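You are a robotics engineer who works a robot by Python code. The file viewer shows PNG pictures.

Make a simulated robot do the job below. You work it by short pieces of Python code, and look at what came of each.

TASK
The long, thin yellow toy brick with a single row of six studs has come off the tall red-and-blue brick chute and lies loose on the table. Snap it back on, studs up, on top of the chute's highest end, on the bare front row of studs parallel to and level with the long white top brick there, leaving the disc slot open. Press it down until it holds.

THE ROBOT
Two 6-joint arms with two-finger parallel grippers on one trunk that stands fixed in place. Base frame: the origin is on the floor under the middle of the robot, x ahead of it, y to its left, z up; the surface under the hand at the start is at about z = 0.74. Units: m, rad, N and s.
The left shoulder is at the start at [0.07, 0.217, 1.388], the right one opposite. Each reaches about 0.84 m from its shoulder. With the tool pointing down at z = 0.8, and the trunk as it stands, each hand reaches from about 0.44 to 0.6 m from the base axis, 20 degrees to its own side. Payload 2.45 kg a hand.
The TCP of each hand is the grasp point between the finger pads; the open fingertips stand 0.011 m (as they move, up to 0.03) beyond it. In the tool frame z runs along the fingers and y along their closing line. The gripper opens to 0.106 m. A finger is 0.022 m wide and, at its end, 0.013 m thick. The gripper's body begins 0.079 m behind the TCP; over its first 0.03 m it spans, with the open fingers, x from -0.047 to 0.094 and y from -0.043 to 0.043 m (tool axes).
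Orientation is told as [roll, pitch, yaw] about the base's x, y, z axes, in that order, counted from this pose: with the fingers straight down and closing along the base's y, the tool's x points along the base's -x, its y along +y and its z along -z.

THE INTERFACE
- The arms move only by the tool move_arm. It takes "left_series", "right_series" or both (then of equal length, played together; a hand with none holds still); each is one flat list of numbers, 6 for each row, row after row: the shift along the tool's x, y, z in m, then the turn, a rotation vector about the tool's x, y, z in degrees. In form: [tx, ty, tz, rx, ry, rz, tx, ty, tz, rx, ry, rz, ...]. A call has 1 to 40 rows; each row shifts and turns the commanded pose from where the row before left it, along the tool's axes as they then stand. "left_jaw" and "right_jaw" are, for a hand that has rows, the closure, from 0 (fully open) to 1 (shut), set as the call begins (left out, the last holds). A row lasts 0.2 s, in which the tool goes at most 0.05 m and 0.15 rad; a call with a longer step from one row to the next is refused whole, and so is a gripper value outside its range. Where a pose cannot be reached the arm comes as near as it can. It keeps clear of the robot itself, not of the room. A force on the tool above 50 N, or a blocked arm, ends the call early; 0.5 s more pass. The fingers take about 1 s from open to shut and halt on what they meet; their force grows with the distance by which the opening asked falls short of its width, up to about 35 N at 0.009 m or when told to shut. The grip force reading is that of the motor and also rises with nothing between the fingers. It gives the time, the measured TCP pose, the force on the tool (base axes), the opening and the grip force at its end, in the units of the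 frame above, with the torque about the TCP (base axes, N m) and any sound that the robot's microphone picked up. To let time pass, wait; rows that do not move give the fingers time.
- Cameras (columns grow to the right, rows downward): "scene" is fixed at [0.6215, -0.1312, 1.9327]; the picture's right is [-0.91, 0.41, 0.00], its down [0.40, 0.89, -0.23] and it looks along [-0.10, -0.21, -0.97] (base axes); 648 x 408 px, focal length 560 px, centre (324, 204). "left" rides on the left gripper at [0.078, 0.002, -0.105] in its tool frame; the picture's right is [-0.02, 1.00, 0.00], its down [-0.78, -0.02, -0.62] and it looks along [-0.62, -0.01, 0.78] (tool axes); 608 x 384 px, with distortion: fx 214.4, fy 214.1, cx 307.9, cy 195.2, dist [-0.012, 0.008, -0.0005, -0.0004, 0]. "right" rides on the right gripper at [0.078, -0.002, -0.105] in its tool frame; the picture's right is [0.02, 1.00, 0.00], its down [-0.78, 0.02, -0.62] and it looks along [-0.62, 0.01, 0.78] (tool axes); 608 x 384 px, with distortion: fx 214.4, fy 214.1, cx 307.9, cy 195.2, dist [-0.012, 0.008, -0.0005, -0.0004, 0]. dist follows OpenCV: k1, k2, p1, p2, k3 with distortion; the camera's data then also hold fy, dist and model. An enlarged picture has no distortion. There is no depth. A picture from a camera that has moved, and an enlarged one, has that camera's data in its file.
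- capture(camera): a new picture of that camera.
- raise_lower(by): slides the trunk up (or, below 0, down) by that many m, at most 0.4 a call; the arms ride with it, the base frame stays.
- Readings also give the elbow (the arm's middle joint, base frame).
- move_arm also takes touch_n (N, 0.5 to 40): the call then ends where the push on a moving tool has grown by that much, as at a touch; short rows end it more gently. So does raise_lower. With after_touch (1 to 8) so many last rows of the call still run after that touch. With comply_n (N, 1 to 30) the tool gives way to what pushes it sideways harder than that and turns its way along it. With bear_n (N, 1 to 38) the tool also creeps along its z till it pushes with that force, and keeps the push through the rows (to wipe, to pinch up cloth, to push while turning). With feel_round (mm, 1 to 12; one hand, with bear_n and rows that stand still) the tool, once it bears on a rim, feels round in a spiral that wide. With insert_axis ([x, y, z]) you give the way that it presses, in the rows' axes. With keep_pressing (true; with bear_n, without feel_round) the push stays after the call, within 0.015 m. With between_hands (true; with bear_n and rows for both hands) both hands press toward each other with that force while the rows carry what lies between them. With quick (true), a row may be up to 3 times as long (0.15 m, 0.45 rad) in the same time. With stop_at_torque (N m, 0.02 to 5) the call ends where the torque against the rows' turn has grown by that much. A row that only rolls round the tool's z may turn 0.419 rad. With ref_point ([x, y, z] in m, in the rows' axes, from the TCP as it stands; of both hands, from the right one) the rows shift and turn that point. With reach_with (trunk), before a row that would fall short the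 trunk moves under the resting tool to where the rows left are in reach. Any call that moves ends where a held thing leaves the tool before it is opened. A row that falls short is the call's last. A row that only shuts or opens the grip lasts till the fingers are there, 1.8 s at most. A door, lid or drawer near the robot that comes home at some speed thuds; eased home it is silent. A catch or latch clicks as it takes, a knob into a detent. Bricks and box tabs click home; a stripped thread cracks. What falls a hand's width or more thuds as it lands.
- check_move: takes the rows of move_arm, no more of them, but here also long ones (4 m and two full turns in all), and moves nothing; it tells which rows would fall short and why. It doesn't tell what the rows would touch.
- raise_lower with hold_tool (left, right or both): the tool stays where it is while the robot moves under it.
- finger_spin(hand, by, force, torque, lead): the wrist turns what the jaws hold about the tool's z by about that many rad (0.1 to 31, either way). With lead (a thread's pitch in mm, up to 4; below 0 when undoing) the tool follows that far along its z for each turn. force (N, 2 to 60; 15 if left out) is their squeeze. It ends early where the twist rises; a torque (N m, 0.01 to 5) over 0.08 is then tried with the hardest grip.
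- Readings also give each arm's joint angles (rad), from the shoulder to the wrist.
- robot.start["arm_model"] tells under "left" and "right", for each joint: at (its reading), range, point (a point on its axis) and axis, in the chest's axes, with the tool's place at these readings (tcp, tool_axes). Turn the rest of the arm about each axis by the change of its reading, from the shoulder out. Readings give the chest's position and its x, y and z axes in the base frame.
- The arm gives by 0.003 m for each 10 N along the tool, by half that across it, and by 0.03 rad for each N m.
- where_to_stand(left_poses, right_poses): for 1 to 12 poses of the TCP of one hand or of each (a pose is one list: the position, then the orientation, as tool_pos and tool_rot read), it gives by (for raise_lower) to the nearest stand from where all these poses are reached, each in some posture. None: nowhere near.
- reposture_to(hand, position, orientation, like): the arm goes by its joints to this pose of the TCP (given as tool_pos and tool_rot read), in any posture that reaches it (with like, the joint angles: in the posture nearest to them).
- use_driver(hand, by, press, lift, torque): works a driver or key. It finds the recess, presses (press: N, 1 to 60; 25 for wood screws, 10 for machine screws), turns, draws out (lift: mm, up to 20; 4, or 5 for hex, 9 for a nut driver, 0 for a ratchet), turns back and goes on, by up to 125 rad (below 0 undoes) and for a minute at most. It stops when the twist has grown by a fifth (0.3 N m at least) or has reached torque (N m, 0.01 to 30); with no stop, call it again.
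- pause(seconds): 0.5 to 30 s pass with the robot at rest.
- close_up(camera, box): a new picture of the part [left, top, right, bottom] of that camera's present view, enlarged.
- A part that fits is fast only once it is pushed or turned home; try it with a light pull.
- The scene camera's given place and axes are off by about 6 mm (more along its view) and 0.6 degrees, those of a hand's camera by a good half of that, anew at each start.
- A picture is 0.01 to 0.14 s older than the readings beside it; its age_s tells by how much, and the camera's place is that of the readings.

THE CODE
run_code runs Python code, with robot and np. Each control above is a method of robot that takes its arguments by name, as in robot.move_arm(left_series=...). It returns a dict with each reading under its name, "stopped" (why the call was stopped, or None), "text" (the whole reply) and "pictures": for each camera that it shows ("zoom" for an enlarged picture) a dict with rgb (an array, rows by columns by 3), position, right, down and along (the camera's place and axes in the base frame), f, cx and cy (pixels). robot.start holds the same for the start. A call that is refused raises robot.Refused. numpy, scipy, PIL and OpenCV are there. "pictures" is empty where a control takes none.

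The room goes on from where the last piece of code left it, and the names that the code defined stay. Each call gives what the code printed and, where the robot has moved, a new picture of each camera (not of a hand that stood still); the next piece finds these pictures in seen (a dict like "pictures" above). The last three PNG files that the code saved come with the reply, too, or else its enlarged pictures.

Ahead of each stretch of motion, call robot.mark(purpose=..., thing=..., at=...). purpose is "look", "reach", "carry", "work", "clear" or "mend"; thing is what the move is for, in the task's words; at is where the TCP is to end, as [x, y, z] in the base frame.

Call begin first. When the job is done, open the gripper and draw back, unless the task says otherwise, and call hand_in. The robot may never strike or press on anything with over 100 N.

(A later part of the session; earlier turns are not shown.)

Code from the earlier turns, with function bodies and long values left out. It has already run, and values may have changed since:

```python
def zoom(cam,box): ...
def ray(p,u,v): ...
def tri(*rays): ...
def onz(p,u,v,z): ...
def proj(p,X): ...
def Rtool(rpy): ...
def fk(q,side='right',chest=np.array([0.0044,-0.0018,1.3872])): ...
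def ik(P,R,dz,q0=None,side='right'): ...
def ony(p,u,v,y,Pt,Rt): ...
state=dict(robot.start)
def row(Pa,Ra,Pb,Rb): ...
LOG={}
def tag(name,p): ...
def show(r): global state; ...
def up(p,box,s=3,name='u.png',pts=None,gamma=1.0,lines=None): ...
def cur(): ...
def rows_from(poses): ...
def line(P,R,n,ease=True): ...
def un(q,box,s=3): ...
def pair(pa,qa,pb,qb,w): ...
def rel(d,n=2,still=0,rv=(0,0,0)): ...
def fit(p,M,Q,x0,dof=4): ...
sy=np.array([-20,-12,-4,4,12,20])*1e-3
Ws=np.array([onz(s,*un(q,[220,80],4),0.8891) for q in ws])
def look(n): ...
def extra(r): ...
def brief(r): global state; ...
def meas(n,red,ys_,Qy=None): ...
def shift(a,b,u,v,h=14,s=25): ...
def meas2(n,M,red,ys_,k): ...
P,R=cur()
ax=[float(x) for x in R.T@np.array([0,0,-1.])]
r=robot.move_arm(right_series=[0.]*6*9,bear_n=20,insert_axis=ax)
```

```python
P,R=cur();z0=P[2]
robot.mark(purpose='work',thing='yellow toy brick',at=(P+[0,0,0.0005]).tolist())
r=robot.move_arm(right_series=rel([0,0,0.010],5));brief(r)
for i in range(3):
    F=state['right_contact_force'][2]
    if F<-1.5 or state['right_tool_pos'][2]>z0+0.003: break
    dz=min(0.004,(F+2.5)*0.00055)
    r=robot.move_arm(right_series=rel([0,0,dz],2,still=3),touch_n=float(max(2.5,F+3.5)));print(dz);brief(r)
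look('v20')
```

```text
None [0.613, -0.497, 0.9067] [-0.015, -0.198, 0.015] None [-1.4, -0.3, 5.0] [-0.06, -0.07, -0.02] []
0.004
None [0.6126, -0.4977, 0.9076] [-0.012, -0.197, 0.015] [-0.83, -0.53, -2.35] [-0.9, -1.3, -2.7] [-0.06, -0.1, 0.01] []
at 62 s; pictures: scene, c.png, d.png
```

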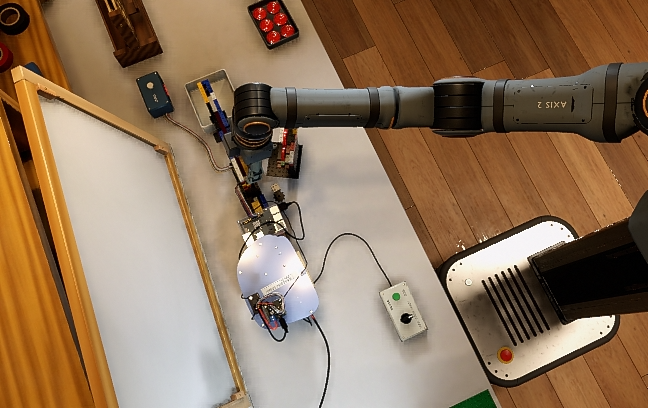

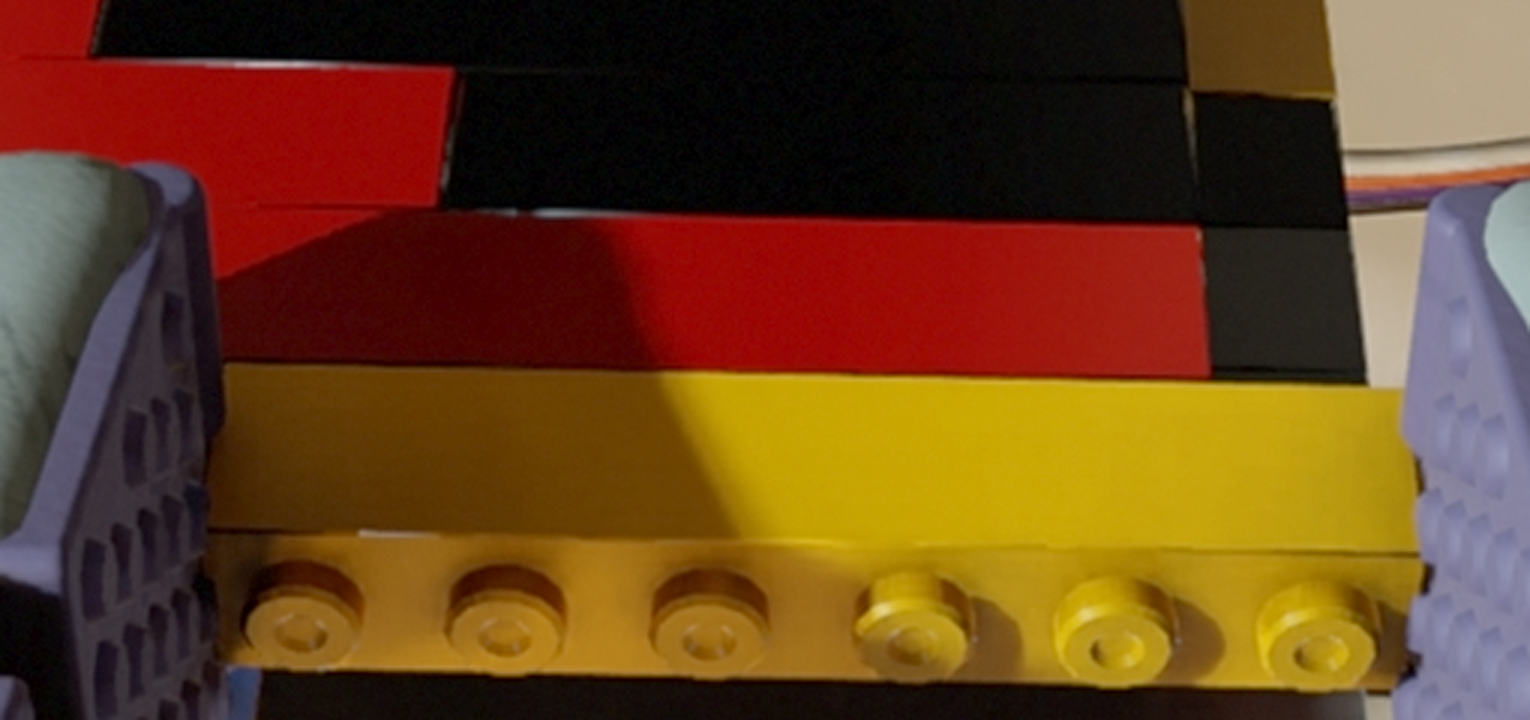

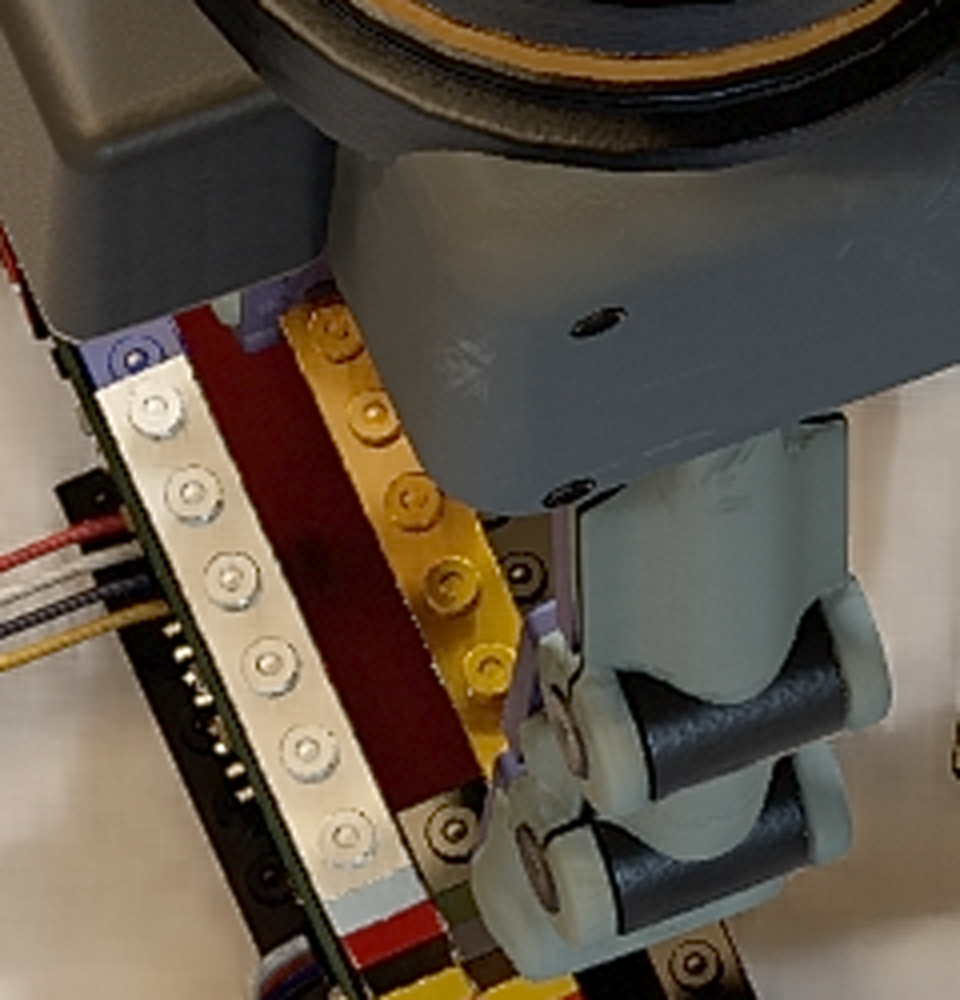

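```python
P,R=cur();Pe=np.array([0.535,-0.485,0.985])
robot.mark(purpose='clear',thing='yellow toy brick',at=Pe.tolist())
r=robot.move_arm(right_series=rel([0,0,-0.002],2));brief(r)
r=robot.move_arm(right_series=[0.]*6,right_jaw=0.35);brief(r);print(r['right_grip_width'])
if r['right_grip_width']>0.06:
    P,R=cur();B=np.array([P,P+[-0.005,0,0.07],Pe]);ps=[];n=8
    for i in range(1,n+1):
        s=i/n;s=0.3*s+0.7*(3*s*s-2*s**3);ps.append(((1-s)**2*B[0]+2*s*(1-s)*B[1]+s*s*B[2],R))
    r=robot.move_arm(right_series=rows_from(ps),right_jaw=0.0);brief(r);print(r['right_grip_width'])
c=tag('endB',zoom('right',[235,145,356,221]));up(c,[0,0,608,384],2,'c.png',gamma=0.7)
d=tag('ends',zoom('scene',[190,130,298,198]));up(d,[220,80,460,330],4,'d.png',gamma=0.8)
```

```text
None [0.6127, -0.4978, 0.9076] [-0.012, -0.198, 0.015] None [0.7, -0.7, -3.1] [0.0, -0.13, 0.03] []
None [0.6115, -0.4983, 0.9061] [-0.01, -0.194, 0.015] [0.33, 0.1, -1.0] [0.3, 1.4, -1.0] [0.01, -0.02, 0.01] []
0.0684
None [0.5352, -0.4845, 0.9859] [-0.01, -0.195, 0.015] None [0.1, 0.3, 0.5] [0.02, -0.01, 0.02] []
0.1055
at 65 s; pictures: scene, right, c.png, d.png
```

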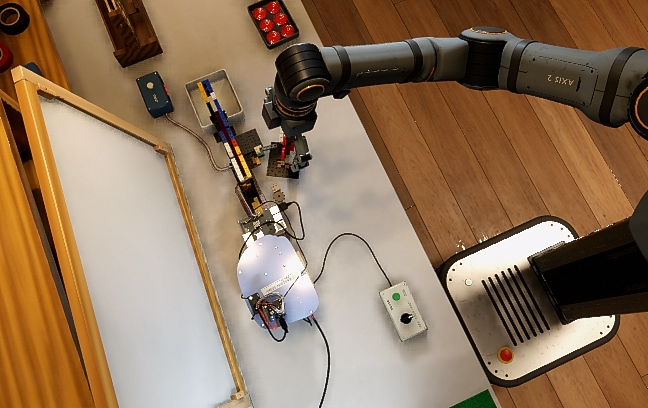

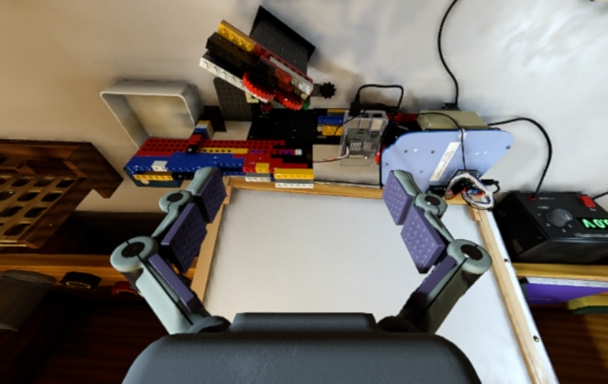

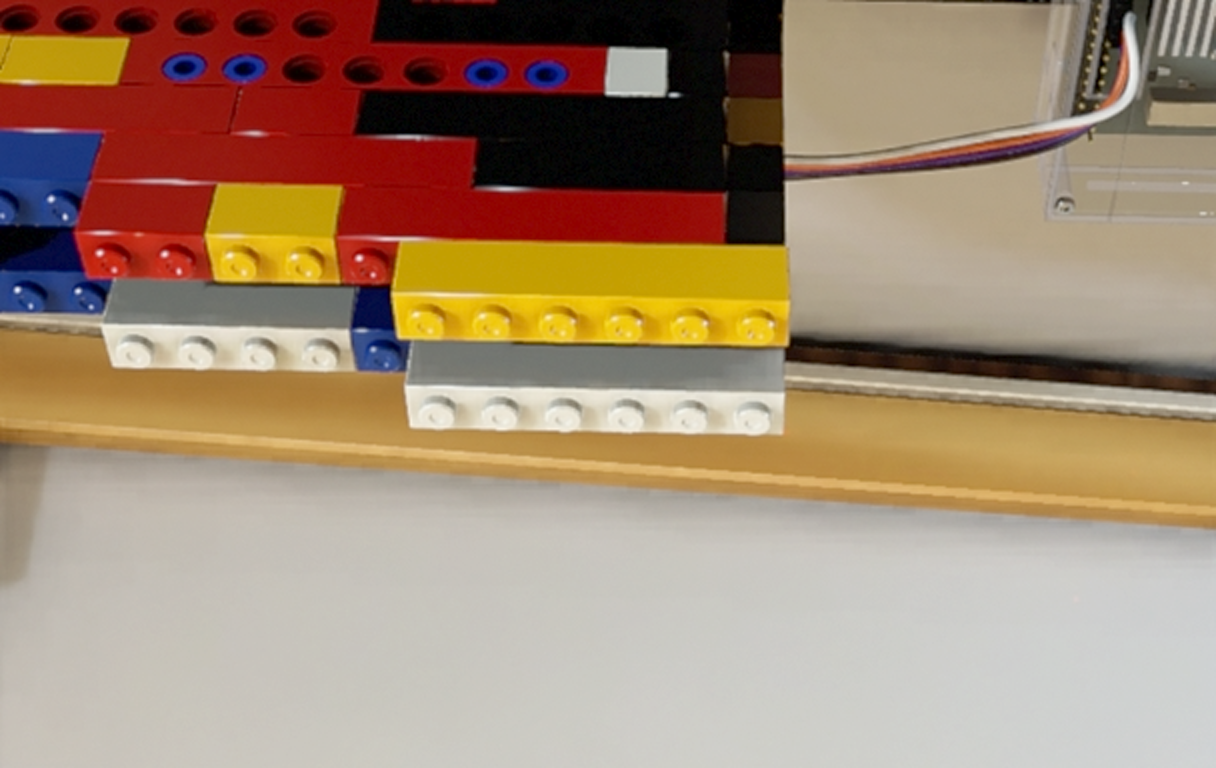

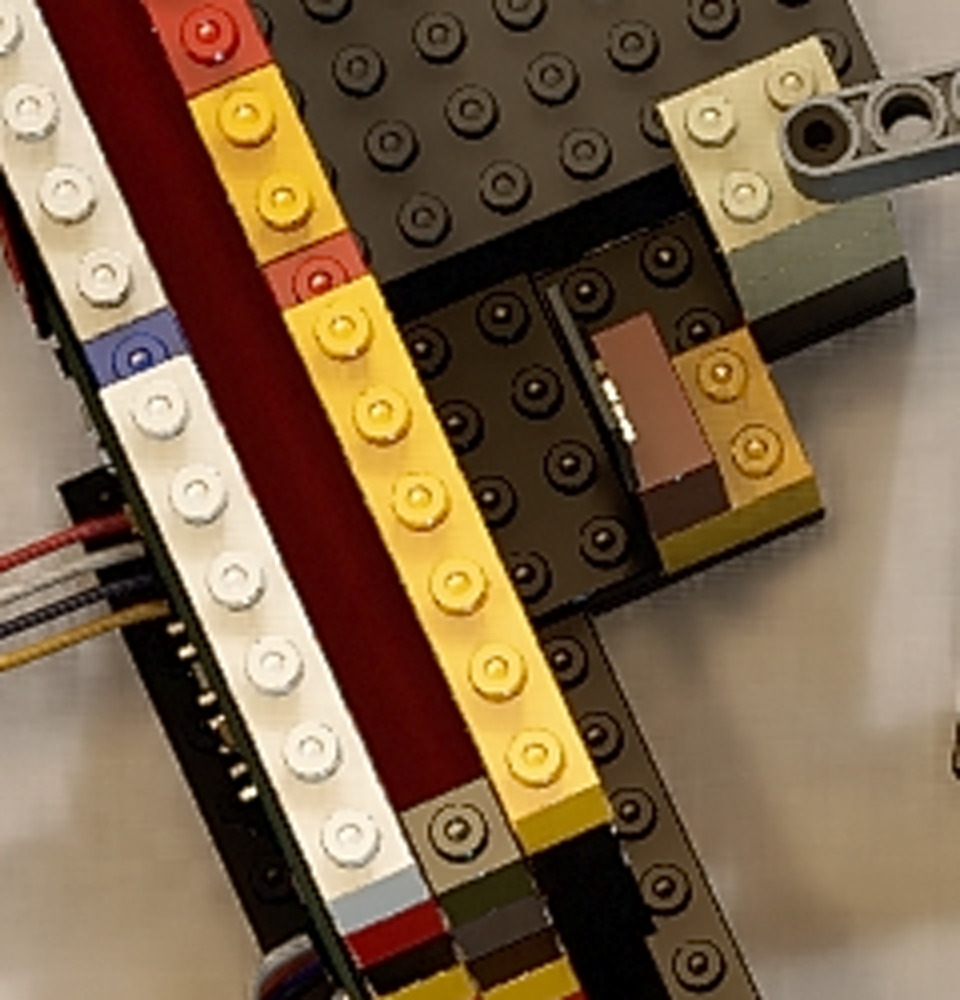

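```python
s=LOG['ends']
we=[(158,407),(196,492),(235,578),(273,664),(311,749),(350,835)];ye=[(342,329),(380,414),(419,499),(457,585),(496,670),(535,756)]
We=np.array([onz(s,*un(q,[220,80],4),0.8891) for q in we]);Ye=np.array([onz(s,*un(q,[220,80],4),0.8891) for q in ye])
u=We[5]-We[0];u/=np.linalg.norm(u);nx=np.array([u[1],-u[0],0])
print('across mm',(We-Ye)@nx*1000,'along mm',(We-Ye)@u*1000)
u0=Ws[5]-Ws[0]
print('chute shift mm',(We-Ws).mean(0)*1000,'turn deg',np.degrees(np.arctan2(u[1],u[0])-np.arctan2(u0[1],u0[0])))
p=LOG['endB']
M=[[0,y,0] for y in sy]
a=fit(p,M,[un(q,[0,0],2) for q in [(426,323),(492,324),(558,326),(624,327),(690,328),(756,329)]],[.62,-.5,.89])[0]
b=fit(p,M,[un(q,[0,0],2) for q in [(436,414),(499,415),(562,417),(625,418),(688,419),(751,421)]],[.62,-.5,.89])[0]
print('white minus yellow mm',(b-a)*1000)
```

```text
across mm [16.1687 16.1436 16.1516 16.1262 16.1747 16.1495] along mm [-0.1852 -0.1962 -0.1292 -0.1405 -0.1858 -0.197 ]
chute shift mm [3.9538 0.5153 0.    ] turn deg 1.1524143738594532
white minus yellow mm [16.3257  0.023  -0.0592 -4.713 ]
at 65 s; pictures: none, as the robot has not moved
```

Request:
hand_in()

```text
Handed in.
```

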